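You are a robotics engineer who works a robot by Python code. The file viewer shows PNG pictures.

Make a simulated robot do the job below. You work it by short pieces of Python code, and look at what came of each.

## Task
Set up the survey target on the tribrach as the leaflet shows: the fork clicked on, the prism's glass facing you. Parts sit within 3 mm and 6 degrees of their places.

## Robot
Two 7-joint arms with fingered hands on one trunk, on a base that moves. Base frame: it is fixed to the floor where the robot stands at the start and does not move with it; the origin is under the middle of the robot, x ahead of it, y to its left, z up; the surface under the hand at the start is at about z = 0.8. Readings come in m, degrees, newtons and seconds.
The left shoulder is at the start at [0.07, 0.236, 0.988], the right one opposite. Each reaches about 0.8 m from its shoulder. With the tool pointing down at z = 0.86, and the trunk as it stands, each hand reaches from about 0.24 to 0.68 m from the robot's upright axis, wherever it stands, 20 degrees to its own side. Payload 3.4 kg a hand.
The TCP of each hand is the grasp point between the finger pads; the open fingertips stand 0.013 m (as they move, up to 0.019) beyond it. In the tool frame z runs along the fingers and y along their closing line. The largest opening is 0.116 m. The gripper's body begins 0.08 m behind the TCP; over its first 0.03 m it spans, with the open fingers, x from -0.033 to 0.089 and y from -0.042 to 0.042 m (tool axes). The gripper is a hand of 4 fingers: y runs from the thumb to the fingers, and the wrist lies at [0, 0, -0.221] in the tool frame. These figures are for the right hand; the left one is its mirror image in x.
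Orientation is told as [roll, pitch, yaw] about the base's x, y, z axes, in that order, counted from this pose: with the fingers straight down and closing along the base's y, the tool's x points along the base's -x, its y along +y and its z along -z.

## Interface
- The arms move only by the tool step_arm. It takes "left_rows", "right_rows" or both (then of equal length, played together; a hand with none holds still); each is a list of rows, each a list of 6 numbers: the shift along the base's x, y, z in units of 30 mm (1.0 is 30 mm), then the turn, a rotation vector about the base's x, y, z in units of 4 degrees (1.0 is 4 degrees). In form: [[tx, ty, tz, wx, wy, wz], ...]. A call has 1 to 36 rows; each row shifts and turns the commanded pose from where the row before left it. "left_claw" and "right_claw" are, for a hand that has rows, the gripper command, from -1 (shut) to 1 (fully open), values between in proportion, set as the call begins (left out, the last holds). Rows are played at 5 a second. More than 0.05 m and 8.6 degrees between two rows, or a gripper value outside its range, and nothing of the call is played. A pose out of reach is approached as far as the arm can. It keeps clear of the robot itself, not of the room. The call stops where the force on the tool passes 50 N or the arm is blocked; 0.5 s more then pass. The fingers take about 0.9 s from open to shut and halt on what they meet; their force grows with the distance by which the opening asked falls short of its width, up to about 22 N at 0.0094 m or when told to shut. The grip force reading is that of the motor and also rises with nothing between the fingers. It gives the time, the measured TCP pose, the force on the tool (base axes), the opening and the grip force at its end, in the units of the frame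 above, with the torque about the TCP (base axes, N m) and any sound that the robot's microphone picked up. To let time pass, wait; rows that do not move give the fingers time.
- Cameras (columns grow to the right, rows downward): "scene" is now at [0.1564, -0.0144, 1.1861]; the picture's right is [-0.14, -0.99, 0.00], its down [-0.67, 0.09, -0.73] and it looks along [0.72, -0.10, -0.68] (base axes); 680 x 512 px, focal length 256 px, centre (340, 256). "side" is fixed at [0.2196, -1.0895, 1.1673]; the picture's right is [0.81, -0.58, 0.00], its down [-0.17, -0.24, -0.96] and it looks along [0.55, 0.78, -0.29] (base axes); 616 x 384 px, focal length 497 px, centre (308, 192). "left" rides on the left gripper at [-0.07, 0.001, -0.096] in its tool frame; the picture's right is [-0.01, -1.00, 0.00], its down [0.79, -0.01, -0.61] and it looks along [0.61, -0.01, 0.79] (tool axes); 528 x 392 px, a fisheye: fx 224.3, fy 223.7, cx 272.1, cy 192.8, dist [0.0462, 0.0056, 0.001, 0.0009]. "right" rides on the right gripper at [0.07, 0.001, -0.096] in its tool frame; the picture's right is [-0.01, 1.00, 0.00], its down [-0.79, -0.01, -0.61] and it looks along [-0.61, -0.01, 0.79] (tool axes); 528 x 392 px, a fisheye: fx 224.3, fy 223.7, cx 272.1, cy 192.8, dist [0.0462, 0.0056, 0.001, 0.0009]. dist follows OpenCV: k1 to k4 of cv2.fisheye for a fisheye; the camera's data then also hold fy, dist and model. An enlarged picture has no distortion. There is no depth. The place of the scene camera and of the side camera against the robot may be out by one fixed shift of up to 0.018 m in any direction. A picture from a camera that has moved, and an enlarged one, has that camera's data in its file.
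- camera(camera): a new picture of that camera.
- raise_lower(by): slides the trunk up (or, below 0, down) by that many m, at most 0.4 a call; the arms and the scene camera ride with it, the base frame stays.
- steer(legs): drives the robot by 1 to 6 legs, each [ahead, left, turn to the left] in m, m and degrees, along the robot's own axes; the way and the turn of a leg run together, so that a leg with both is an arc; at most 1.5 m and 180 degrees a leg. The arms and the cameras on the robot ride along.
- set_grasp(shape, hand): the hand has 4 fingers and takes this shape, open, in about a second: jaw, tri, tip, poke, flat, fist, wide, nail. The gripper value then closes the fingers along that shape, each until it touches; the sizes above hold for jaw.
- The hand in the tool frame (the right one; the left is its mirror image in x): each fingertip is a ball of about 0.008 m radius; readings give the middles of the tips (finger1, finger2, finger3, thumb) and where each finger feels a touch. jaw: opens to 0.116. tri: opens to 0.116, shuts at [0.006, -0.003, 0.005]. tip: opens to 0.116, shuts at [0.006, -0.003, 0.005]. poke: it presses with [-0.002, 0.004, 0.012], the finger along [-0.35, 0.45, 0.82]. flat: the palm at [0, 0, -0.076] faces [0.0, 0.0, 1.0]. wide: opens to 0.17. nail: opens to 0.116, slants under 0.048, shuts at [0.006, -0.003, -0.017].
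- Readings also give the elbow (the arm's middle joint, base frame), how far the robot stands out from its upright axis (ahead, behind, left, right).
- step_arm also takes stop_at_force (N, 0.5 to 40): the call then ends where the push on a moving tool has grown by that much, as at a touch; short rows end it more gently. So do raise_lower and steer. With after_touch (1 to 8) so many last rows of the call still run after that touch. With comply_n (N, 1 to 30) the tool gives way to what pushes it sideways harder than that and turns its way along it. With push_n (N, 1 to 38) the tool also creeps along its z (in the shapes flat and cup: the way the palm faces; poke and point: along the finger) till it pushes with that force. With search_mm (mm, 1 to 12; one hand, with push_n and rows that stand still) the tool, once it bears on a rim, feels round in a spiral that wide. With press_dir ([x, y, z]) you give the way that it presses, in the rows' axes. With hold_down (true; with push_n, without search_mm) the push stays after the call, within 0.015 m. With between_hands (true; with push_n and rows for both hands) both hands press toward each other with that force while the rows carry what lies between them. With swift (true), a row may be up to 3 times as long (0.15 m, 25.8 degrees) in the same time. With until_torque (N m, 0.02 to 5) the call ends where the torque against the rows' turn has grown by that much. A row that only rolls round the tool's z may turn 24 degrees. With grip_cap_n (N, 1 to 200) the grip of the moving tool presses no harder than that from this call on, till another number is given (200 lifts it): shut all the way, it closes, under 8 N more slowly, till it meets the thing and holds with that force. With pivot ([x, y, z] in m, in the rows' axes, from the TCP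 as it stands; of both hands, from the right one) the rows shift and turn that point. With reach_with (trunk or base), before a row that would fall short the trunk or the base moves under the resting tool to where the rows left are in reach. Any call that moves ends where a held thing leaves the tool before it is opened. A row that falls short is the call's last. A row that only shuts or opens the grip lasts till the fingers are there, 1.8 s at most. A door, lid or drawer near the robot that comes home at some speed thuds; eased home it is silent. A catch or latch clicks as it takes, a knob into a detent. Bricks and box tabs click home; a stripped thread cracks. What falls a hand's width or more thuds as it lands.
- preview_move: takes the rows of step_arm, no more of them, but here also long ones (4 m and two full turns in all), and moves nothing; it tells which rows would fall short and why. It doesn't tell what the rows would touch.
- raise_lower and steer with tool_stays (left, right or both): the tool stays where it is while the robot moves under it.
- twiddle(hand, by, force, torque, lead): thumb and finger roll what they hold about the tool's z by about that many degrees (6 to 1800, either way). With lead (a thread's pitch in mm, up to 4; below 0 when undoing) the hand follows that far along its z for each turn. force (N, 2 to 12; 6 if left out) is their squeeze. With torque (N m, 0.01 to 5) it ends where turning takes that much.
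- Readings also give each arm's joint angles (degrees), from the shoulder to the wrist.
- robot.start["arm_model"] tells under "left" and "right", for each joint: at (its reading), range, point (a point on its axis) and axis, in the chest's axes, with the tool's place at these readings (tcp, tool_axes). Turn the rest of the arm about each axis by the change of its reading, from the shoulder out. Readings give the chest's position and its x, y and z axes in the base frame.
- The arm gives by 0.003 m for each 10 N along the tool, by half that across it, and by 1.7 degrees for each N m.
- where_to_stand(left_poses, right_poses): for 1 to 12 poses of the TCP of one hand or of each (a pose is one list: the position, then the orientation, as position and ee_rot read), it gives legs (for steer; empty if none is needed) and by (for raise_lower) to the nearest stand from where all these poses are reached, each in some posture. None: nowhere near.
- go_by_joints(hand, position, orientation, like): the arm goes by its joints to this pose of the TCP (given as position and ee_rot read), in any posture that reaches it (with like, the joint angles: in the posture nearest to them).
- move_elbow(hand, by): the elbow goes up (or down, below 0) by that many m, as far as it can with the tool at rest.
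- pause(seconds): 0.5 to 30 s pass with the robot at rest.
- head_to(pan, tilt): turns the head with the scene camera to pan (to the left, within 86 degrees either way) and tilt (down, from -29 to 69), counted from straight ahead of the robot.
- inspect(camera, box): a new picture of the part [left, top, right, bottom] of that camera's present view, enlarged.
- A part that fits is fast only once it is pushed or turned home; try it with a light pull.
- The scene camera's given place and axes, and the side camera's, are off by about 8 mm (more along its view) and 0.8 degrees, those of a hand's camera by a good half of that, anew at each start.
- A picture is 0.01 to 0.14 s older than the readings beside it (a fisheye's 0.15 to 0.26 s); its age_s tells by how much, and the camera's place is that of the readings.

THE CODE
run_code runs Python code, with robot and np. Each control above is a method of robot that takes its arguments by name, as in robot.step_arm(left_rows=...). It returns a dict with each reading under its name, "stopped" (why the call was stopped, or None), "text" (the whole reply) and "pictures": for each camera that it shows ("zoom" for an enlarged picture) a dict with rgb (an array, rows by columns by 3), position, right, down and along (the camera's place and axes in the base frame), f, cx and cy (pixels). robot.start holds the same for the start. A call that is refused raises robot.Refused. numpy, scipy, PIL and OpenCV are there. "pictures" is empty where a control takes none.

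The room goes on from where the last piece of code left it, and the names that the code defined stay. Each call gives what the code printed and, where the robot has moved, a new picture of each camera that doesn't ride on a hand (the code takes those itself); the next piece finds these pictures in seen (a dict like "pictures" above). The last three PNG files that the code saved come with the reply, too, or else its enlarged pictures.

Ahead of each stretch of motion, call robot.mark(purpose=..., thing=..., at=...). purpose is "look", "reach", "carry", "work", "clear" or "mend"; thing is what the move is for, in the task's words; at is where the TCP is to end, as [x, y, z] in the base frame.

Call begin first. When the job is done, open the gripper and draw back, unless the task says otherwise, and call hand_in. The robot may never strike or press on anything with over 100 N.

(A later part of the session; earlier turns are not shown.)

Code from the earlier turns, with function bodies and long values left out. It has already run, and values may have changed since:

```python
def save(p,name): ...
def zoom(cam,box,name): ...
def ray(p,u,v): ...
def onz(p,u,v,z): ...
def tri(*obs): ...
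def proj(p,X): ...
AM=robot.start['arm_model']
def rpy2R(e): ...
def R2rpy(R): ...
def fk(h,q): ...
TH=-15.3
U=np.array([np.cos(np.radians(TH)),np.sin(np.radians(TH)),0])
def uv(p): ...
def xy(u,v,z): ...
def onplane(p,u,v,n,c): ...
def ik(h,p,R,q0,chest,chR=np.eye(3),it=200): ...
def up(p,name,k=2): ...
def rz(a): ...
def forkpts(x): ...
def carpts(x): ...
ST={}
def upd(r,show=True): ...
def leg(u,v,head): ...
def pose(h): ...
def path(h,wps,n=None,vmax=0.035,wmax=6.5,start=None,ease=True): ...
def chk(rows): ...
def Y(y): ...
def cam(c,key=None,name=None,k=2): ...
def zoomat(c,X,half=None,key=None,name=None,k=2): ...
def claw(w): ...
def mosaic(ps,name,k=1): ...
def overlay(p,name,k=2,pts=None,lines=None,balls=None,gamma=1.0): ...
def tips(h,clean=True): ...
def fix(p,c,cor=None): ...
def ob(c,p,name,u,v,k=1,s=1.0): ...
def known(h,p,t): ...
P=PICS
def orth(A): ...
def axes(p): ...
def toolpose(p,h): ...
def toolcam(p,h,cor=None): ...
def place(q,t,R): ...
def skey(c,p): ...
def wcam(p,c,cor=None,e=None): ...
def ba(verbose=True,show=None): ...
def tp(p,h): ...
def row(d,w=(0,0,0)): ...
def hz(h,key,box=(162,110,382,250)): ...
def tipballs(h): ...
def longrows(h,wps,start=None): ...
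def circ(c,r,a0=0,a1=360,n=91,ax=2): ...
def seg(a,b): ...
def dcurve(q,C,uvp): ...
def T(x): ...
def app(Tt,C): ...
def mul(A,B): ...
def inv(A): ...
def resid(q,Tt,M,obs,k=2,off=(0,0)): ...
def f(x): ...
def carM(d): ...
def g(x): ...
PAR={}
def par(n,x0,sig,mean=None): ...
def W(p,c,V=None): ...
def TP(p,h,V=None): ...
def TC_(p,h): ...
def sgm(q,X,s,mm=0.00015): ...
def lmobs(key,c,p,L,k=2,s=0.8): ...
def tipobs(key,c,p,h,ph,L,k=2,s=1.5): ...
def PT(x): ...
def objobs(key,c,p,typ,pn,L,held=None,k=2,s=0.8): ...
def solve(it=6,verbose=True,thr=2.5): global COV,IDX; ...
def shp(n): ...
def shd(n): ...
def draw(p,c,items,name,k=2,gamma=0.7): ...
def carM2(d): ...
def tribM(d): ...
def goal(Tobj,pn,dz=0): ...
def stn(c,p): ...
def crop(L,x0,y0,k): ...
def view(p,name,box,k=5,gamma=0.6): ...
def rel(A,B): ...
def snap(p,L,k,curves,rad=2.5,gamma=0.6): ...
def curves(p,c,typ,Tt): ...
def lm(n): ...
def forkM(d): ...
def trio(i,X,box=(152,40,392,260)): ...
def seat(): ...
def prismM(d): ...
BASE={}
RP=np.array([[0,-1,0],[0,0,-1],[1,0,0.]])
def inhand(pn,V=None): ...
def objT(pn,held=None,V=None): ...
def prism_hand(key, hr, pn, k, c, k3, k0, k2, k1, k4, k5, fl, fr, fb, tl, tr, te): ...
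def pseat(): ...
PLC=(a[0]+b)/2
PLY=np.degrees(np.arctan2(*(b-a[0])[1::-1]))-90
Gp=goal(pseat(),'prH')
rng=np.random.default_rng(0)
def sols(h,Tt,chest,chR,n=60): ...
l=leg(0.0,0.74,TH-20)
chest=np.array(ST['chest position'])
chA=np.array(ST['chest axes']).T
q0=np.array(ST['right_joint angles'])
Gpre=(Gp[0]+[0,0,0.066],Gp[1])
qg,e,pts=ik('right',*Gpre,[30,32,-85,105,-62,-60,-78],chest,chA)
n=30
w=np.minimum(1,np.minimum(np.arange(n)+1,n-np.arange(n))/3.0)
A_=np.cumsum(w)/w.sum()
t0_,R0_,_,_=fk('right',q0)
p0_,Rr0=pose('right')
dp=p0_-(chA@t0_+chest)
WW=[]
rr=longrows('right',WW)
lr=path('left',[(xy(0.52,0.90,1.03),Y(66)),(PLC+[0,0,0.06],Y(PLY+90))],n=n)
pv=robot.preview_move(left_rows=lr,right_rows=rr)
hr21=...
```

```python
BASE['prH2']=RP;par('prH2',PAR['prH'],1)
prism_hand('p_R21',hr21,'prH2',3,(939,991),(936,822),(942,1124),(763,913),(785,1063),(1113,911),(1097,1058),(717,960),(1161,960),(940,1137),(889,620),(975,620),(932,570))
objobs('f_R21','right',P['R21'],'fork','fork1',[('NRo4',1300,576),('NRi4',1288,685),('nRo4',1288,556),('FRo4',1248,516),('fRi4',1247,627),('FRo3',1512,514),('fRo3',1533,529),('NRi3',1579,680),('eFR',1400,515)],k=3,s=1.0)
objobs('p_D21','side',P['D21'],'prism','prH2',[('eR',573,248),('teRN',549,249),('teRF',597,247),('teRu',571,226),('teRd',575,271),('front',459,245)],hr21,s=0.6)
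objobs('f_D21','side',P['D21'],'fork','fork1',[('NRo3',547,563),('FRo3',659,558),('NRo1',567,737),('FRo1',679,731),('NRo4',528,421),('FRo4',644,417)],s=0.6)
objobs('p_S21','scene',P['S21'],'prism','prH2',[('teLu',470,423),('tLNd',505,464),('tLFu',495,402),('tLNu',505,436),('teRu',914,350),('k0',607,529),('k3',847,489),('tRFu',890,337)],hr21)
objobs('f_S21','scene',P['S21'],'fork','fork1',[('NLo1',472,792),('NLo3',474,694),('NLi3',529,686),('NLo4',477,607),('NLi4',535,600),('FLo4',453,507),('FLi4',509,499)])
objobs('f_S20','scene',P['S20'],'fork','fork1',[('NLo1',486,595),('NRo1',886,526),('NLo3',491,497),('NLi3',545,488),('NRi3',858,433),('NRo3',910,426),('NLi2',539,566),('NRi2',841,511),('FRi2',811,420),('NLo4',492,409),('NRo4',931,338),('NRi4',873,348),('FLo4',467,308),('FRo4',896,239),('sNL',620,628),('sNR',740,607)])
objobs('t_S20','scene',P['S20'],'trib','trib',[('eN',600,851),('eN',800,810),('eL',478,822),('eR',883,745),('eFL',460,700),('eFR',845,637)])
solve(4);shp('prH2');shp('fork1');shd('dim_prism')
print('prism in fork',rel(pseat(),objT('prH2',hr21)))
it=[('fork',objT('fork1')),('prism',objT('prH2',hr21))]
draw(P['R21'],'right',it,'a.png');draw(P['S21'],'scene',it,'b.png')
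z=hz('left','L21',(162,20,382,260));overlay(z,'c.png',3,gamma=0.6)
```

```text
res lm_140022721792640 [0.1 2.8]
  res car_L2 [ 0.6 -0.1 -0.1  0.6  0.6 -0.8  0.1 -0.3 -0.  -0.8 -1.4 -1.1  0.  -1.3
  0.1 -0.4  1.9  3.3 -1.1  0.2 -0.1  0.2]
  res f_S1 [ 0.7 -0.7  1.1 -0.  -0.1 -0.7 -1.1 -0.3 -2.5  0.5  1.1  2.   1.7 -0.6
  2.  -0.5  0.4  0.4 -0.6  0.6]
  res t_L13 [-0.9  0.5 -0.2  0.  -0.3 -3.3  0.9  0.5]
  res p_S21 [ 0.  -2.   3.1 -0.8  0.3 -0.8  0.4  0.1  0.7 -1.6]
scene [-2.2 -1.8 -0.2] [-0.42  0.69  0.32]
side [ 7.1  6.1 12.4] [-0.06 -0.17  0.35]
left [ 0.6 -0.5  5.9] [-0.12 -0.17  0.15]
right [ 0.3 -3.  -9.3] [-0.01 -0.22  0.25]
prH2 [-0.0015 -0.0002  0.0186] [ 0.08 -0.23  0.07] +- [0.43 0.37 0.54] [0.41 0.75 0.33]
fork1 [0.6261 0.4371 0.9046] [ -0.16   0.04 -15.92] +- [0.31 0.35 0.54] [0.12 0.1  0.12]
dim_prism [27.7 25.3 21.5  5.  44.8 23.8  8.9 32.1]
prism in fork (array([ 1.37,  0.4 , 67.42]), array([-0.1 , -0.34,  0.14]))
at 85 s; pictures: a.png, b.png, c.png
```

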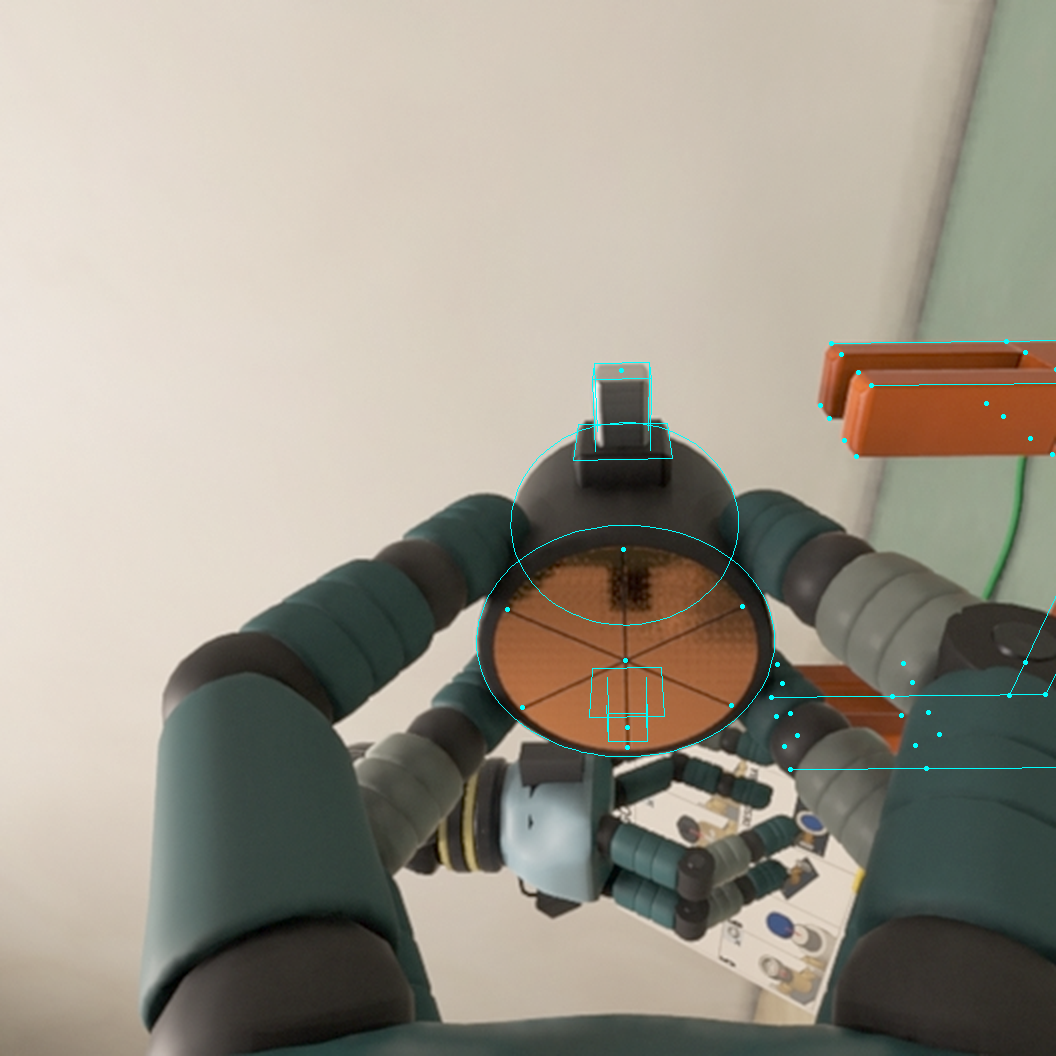

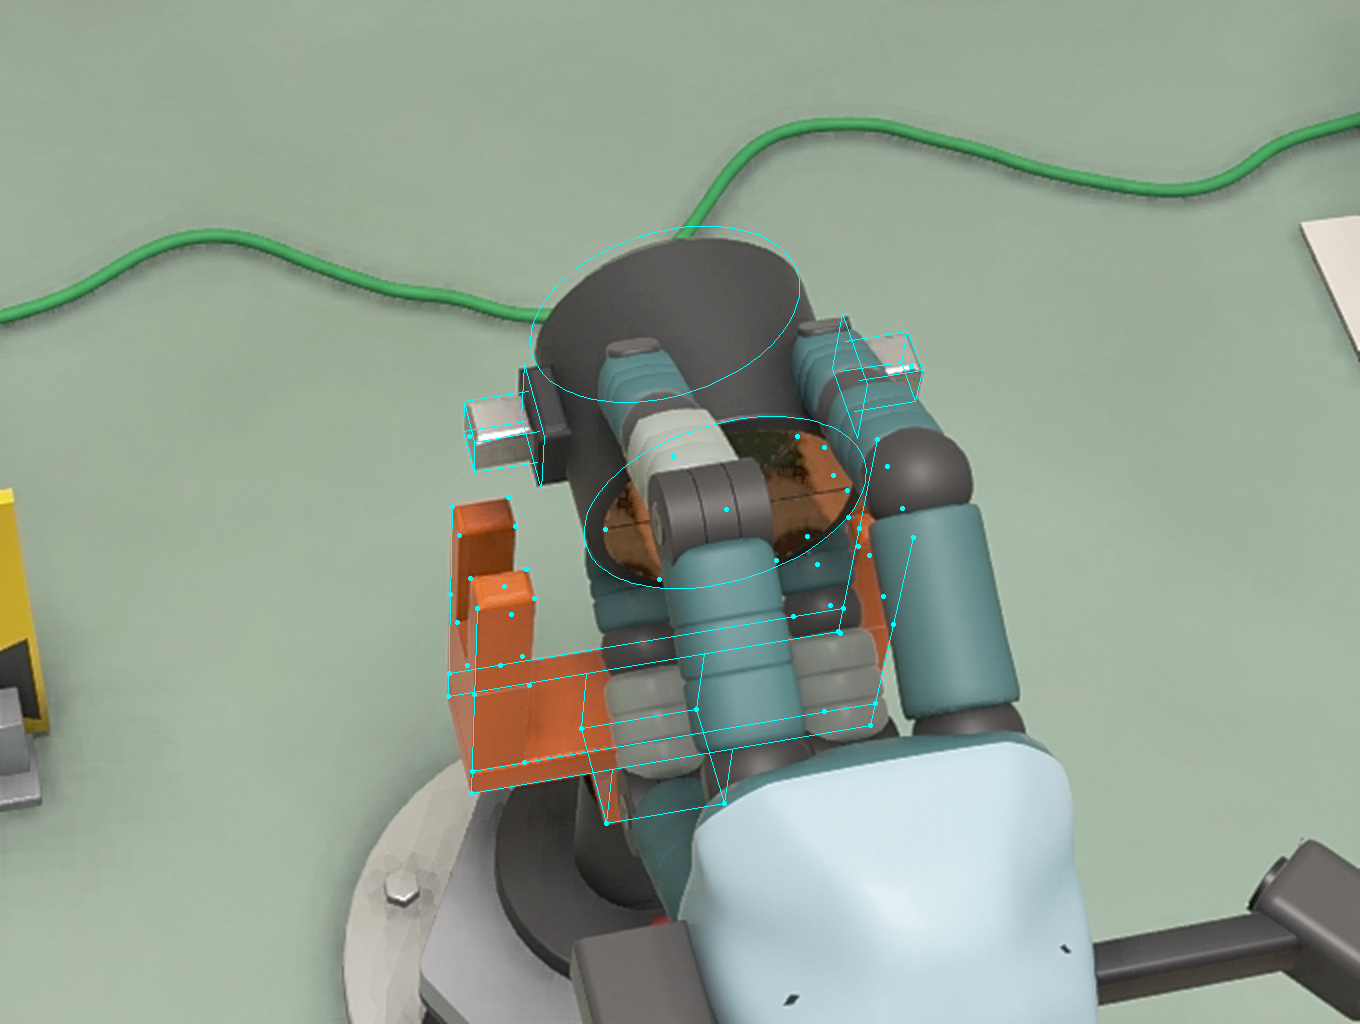

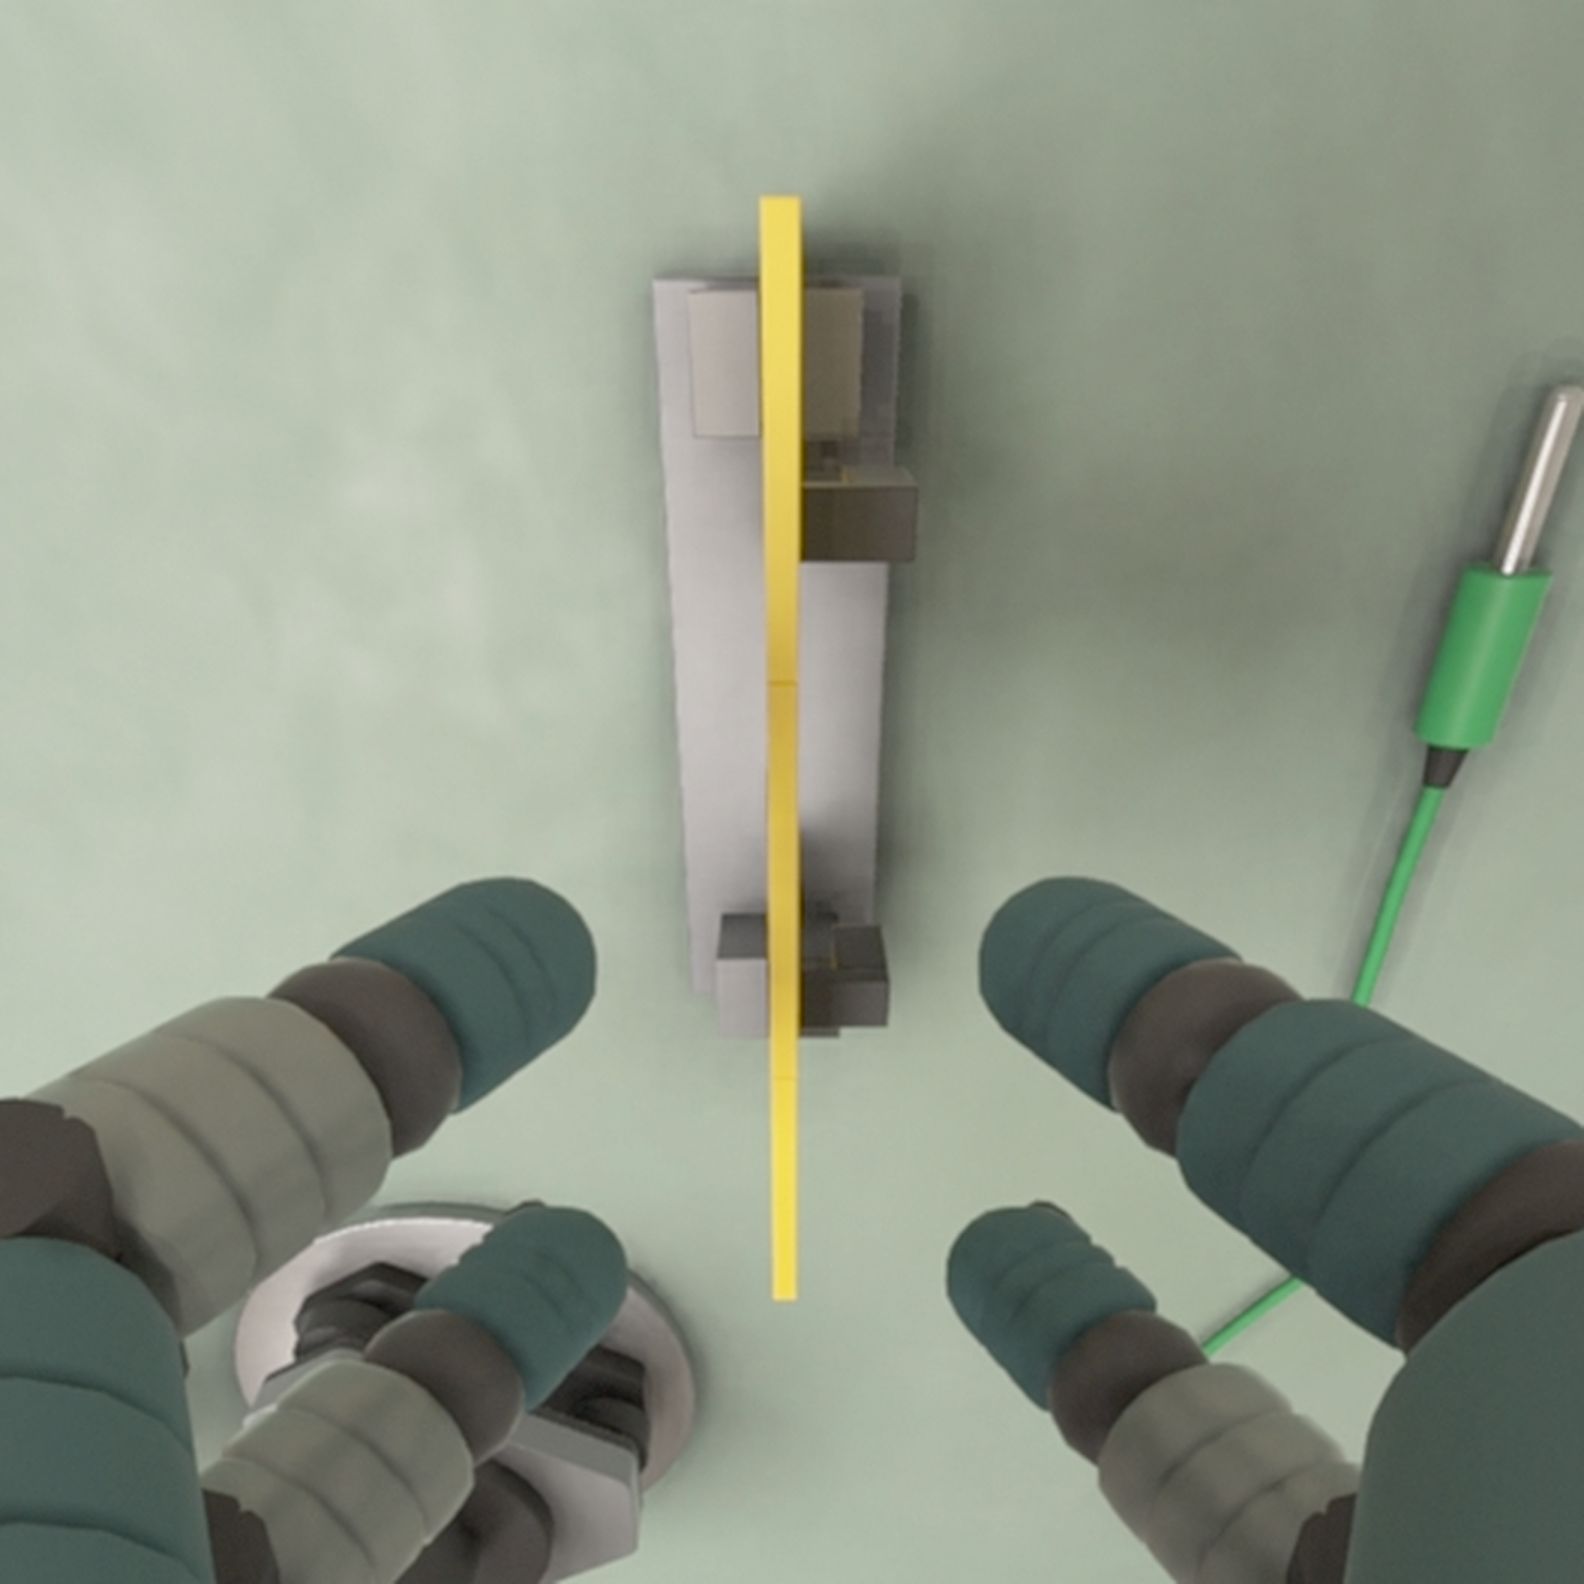

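```python
cur=TP(P['R21'],'right');G=goal(pseat(),'prH2',0.0405)
r=upd(robot.step_arm(right_rows=path('right',[G],n=4,start=cur)+[[0]*6]))
z=hz('right','R22',(172,80,392,260));hr22=('right',z);overlay(z,'a.png',3,gamma=0.6)
X=pseat()[0]+[0,0,0.035];P['D22']=zoomat('side',X);P['S22']=zoomat('scene',X);view(P['D22'],'b.png',(190,80,410,300),6);overlay(P['S22'],'c.png',2,gamma=0.6)
print('prism in fork',rel(pseat(),objT('prH2',hr22)))
```

```text
stopped: None t 86.2
left [0.7816, 0.6142, 0.9724] uv [0.5918 0.7987 0.9724] [-0.1, 0.0, 74.3] F [-0.8, -0.5, -0.7] T [-0.01, 0.05, -0.02] open 0.0338 0.0 q [77.1, 41.1, -95.1, 77.4, -96.9, 74.5, 56.4] elb [0.4065 1.0284 1.2794]
right [0.6079, 0.441, 1.0169] uv [0.47   0.5858 1.0169] [-89.6, 0.2, 74.0] F [0.3, 0.6, -2.3] T [0.0, 0.03, 0.03] open 0.038 21.9 q [39.2, 29.8, -96.0, 100.5, -60.3, -65.1, -69.8] elb [0.1002 0.3479 1.1348]
base [0.2002, 0.7227, -34.2] [0.0024 0.7499] chest [0.2023, 0.7198, 1.3335]
  > right_touch: [[0.0153, 0.0211, 0.0044], [-0.0171, 0.0239, 0.0044], [-0.017, -0.0233, 0.0037], [0.0155, -0.0212, 0.0035]]
  > right joints allow a turn about the tool's z of: [250.0, -130.0]
prism in fork (array([-0.07,  0.67, 40.14]), array([0.02, 0.14, 0.03]))
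at 86 s; pictures: scene, side, a.png, b.png, c.png
```

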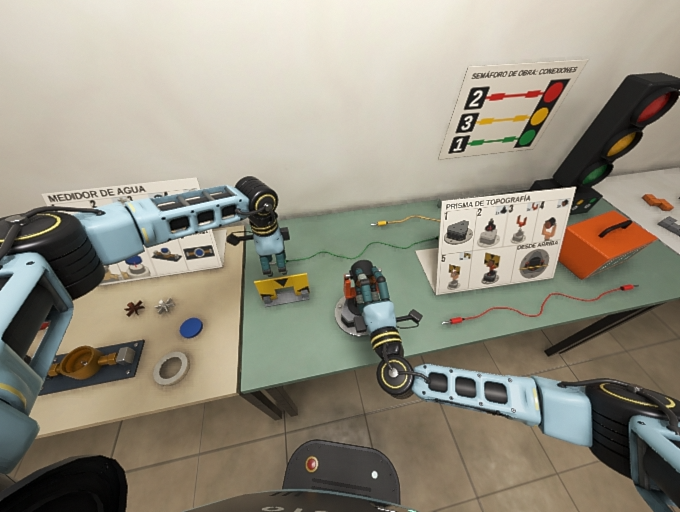

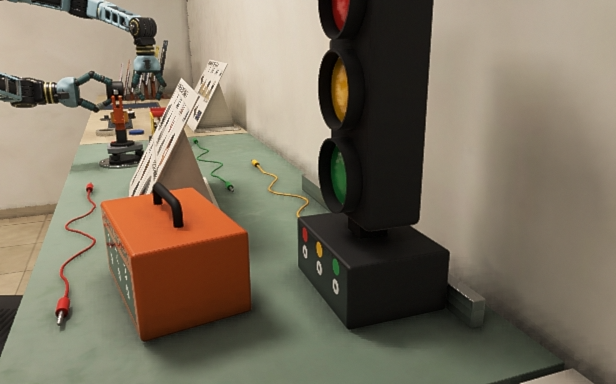

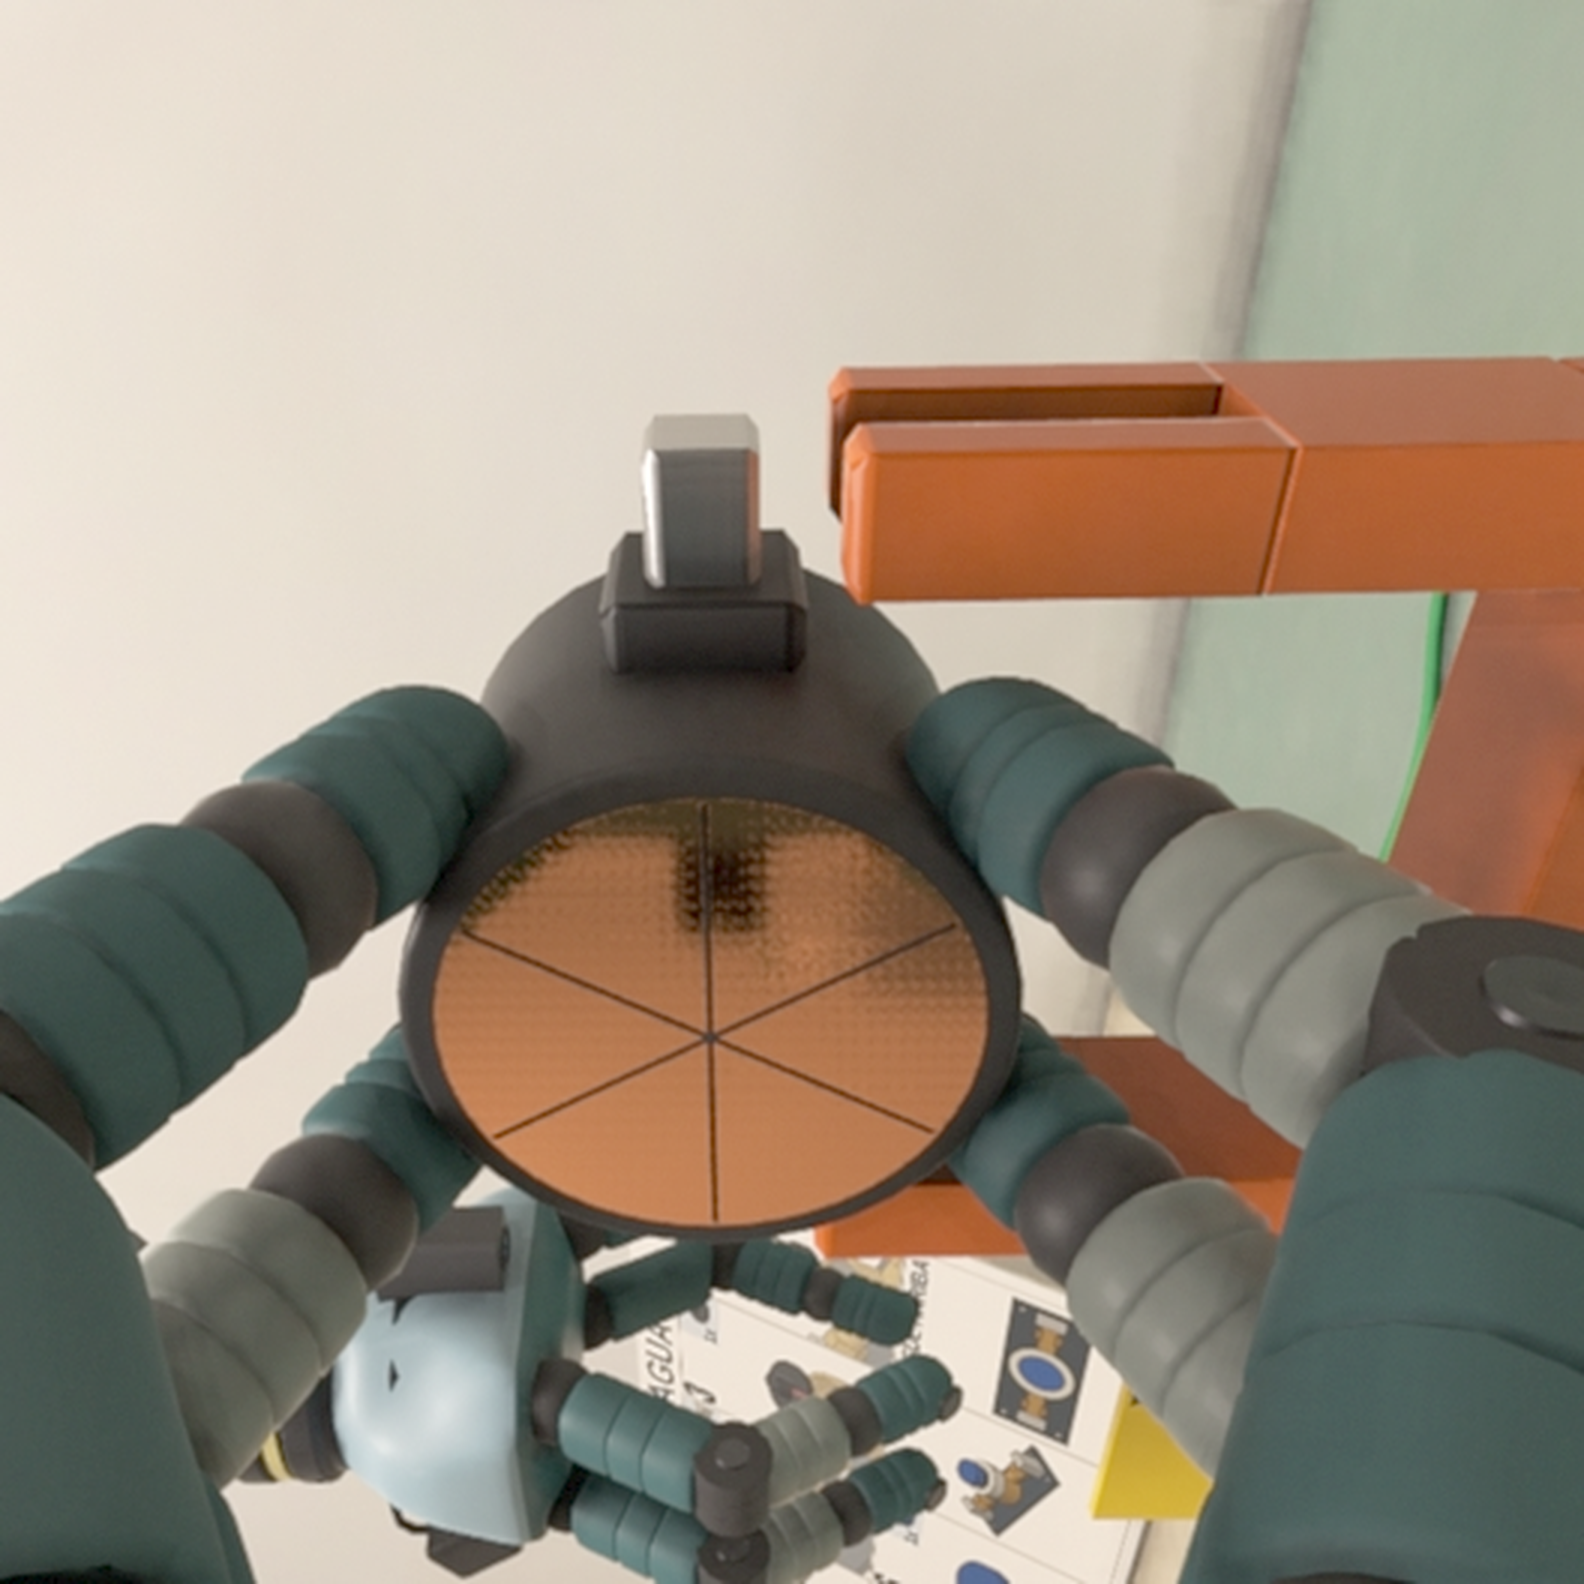

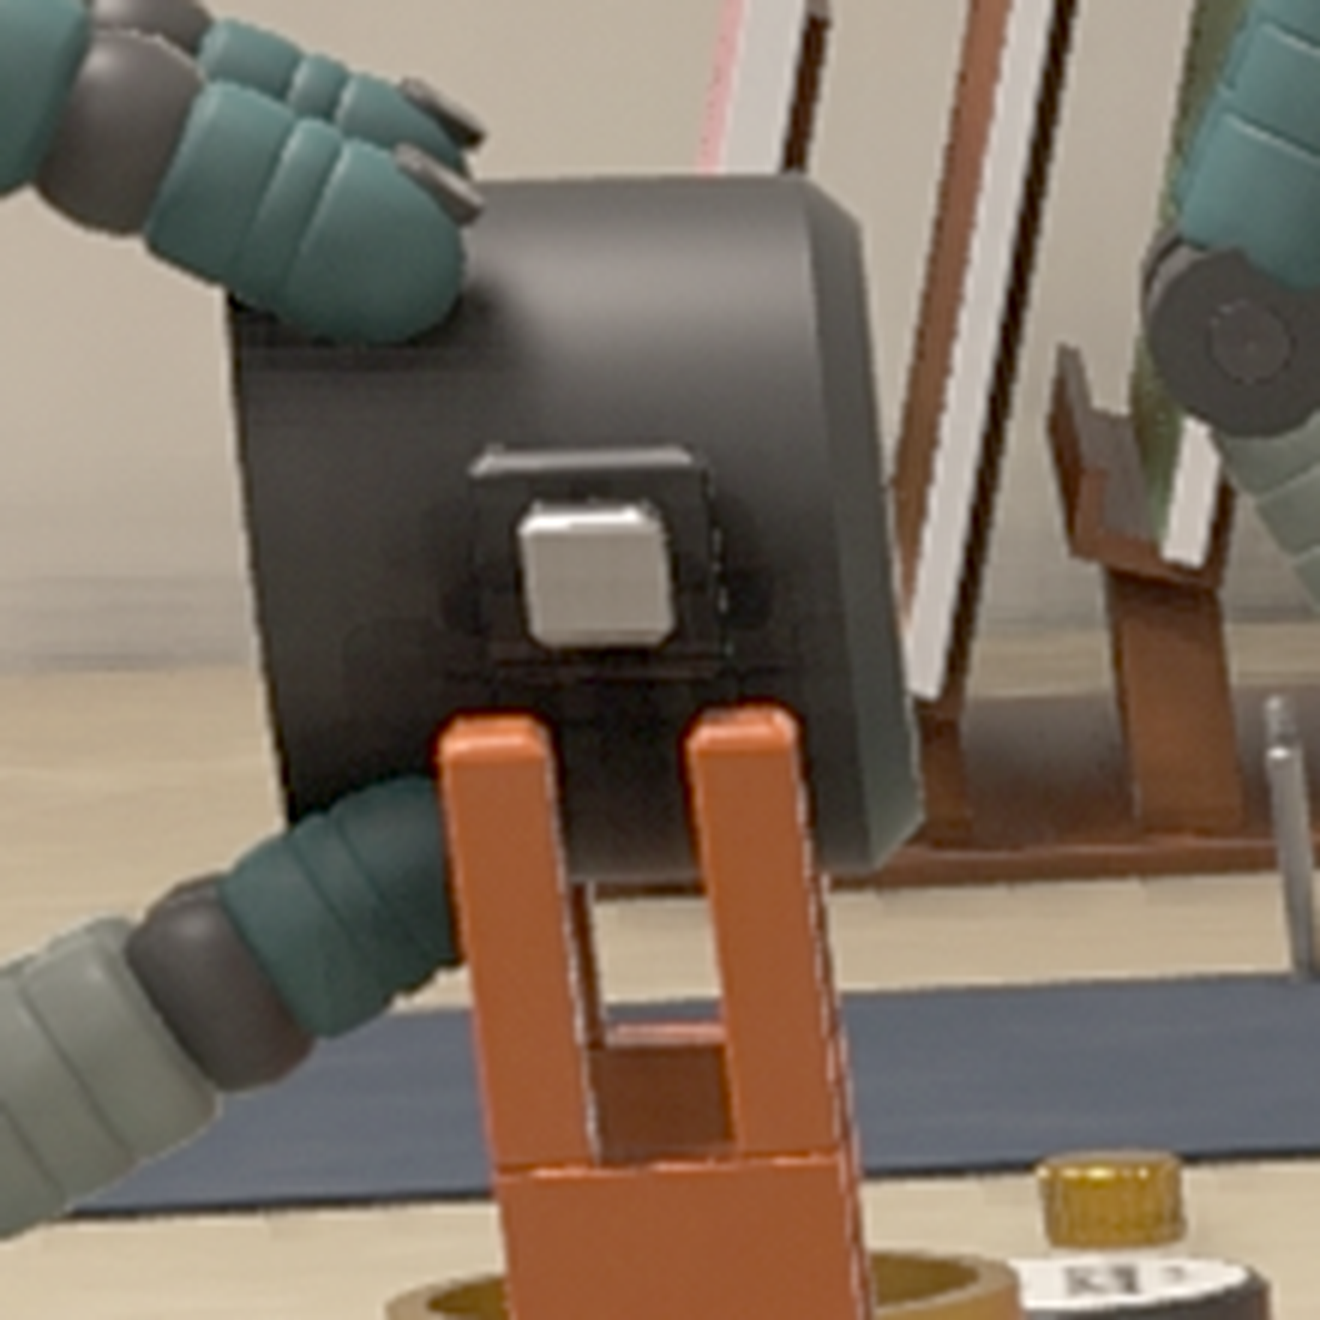

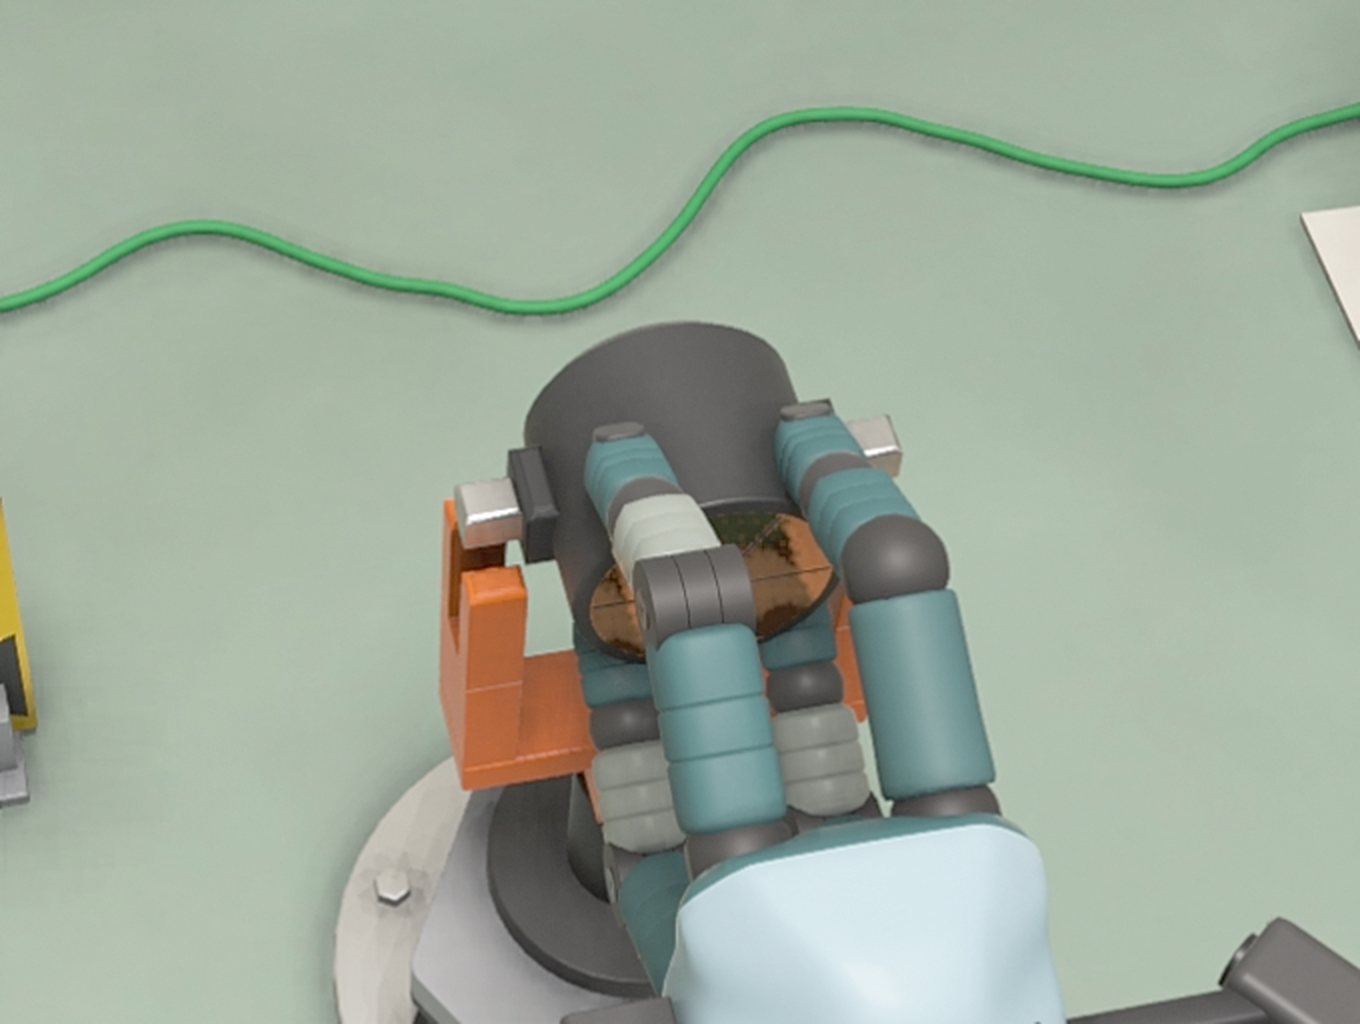

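```python
prism_hand('p_R22',hr22,'prH2',3,(710,1037),(704,803),(717,1222),(463,931),(495,1138),(955,926),(934,1133),(398,990),(1022,990),(714,1242),(642,520),(761,520),(701,448))
objobs('f_R22','right',P['R22'],'fork','fork1',[('NRo4',872,453),('NRi4',866,604),('nRo4',861,424),('FRo4',845,368),('FRo3',1199,363),('fRo3',1222,384),('NRi3',1268,594),('NRo3',1299,446),('nRo3',1262,418),('NLo4',828,1257),('FRo2',1554,358)],k=3,s=1.0)
objobs('p_D22','side',P['D22'],'prism','prH2',crop([('eR',599,585),('teRN',526,585),('teRF',672,582),('teRd',604,648),('front',258,560)],190,80,6),hr22,k=1,s=0.4)
objobs('f_D22','side',P['D22'],'fork','fork1',crop([('NRo3',497,1174),('FRo3',836,1155),('nRo3',594,1165),('fRo3',738,1158),('NRo4',440,752),('nRo4',548,748),('fRo4',690,742),('FRo4',797,736)],190,80,6),k=1,s=0.4)
objobs('p_S22','scene',P['S22'],'prism','prH2',[('teLu',459,502),('teRu',895,432),('k0',592,607),('k3',830,568)],hr22)
objobs('f_S22','scene',P['S22'],'fork','fork1',[('NLo1',463,789),('NLo3',466,691),('NLi3',521,683),('NLo4',468,603),('NLi4',527,597),('FLo4',444,503)])
solve(3,False);t_,e_=rel(pseat(),objT('prH2',hr22));print('prism in fork',t_,e_)
Rt=pseat()[1]
if abs(t_[0])<1.5 and abs(t_[1])<2:
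    c=Rt@np.array([-t_[0],-t_[1],0])/1000
    rows=[row(c+[0,0,-0.001])]+[row([0,0,-d]) for d in [0.002]*5+[0.003]+[0.004]*5+[0.002,0.002,0.0015,0.001,0.001,0.001]]
    r=upd(robot.step_arm(right_rows=rows,stop_at_force=4))
    z=hz('right','R23',(172,80,392,260));hr23=('right',z);overlay(z,'a.png',2,gamma=0.6)
    X=pseat()[0]+[0,0,0.015];P['D23']=zoomat('side',X);P['S23']=zoomat('scene',X);view(P['D23'],'b.png',(170,70,410,310),5);overlay(P['S23'],'c.png',2,gamma=0.6)
    print('prism in fork',rel(pseat(),objT('prH2',hr23)))
```

```text
prism in fork [-0.02  0.55 40.33] [-0.14  0.81 -0.02]
stopped: None t 90.4
left [0.7814, 0.6142, 0.9725] uv [0.5916 0.7986 0.9725] [-0.1, 0.0, 74.3] F [-0.8, 0.0, -0.7] T [0.03, -0.05, 0.0] open 0.0338 0.1 q [77.1, 41.0, -95.1, 77.3, -96.9, 74.5, 56.3] elb [0.4065 1.0284 1.2794]
right [0.6075, 0.4398, 0.9754] uv [0.4699 0.5845 0.9754] [-89.7, 0.0, 74.1] F [-1.1, 0.7, 1.2] T [0.08, -0.08, 0.04] open 0.0381 21.9 q [36.7, 26.3, -97.2, 90.8, -65.4, -64.4, -62.6] elb [0.1037 0.3601 1.1245]
base [0.2002, 0.7227, -34.2] [0.0024 0.7499] chest [0.2018, 0.7201, 1.3335]
  > right_touch: [[0.0152, 0.0208, 0.0047], [-0.0158, 0.024, 0.004], [-0.0169, -0.0239, 0.004], [0.0144, -0.0212, 0.0037]]
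  > right joints allow a turn about the tool's z of: [240.0, -130.0]
prism in fork (array([ 0.28, -1.05, -0.31]), array([0.03, 0.69, 0.03]))
at 90 s; pictures: scene, side, a.png, b.png, c.png
```

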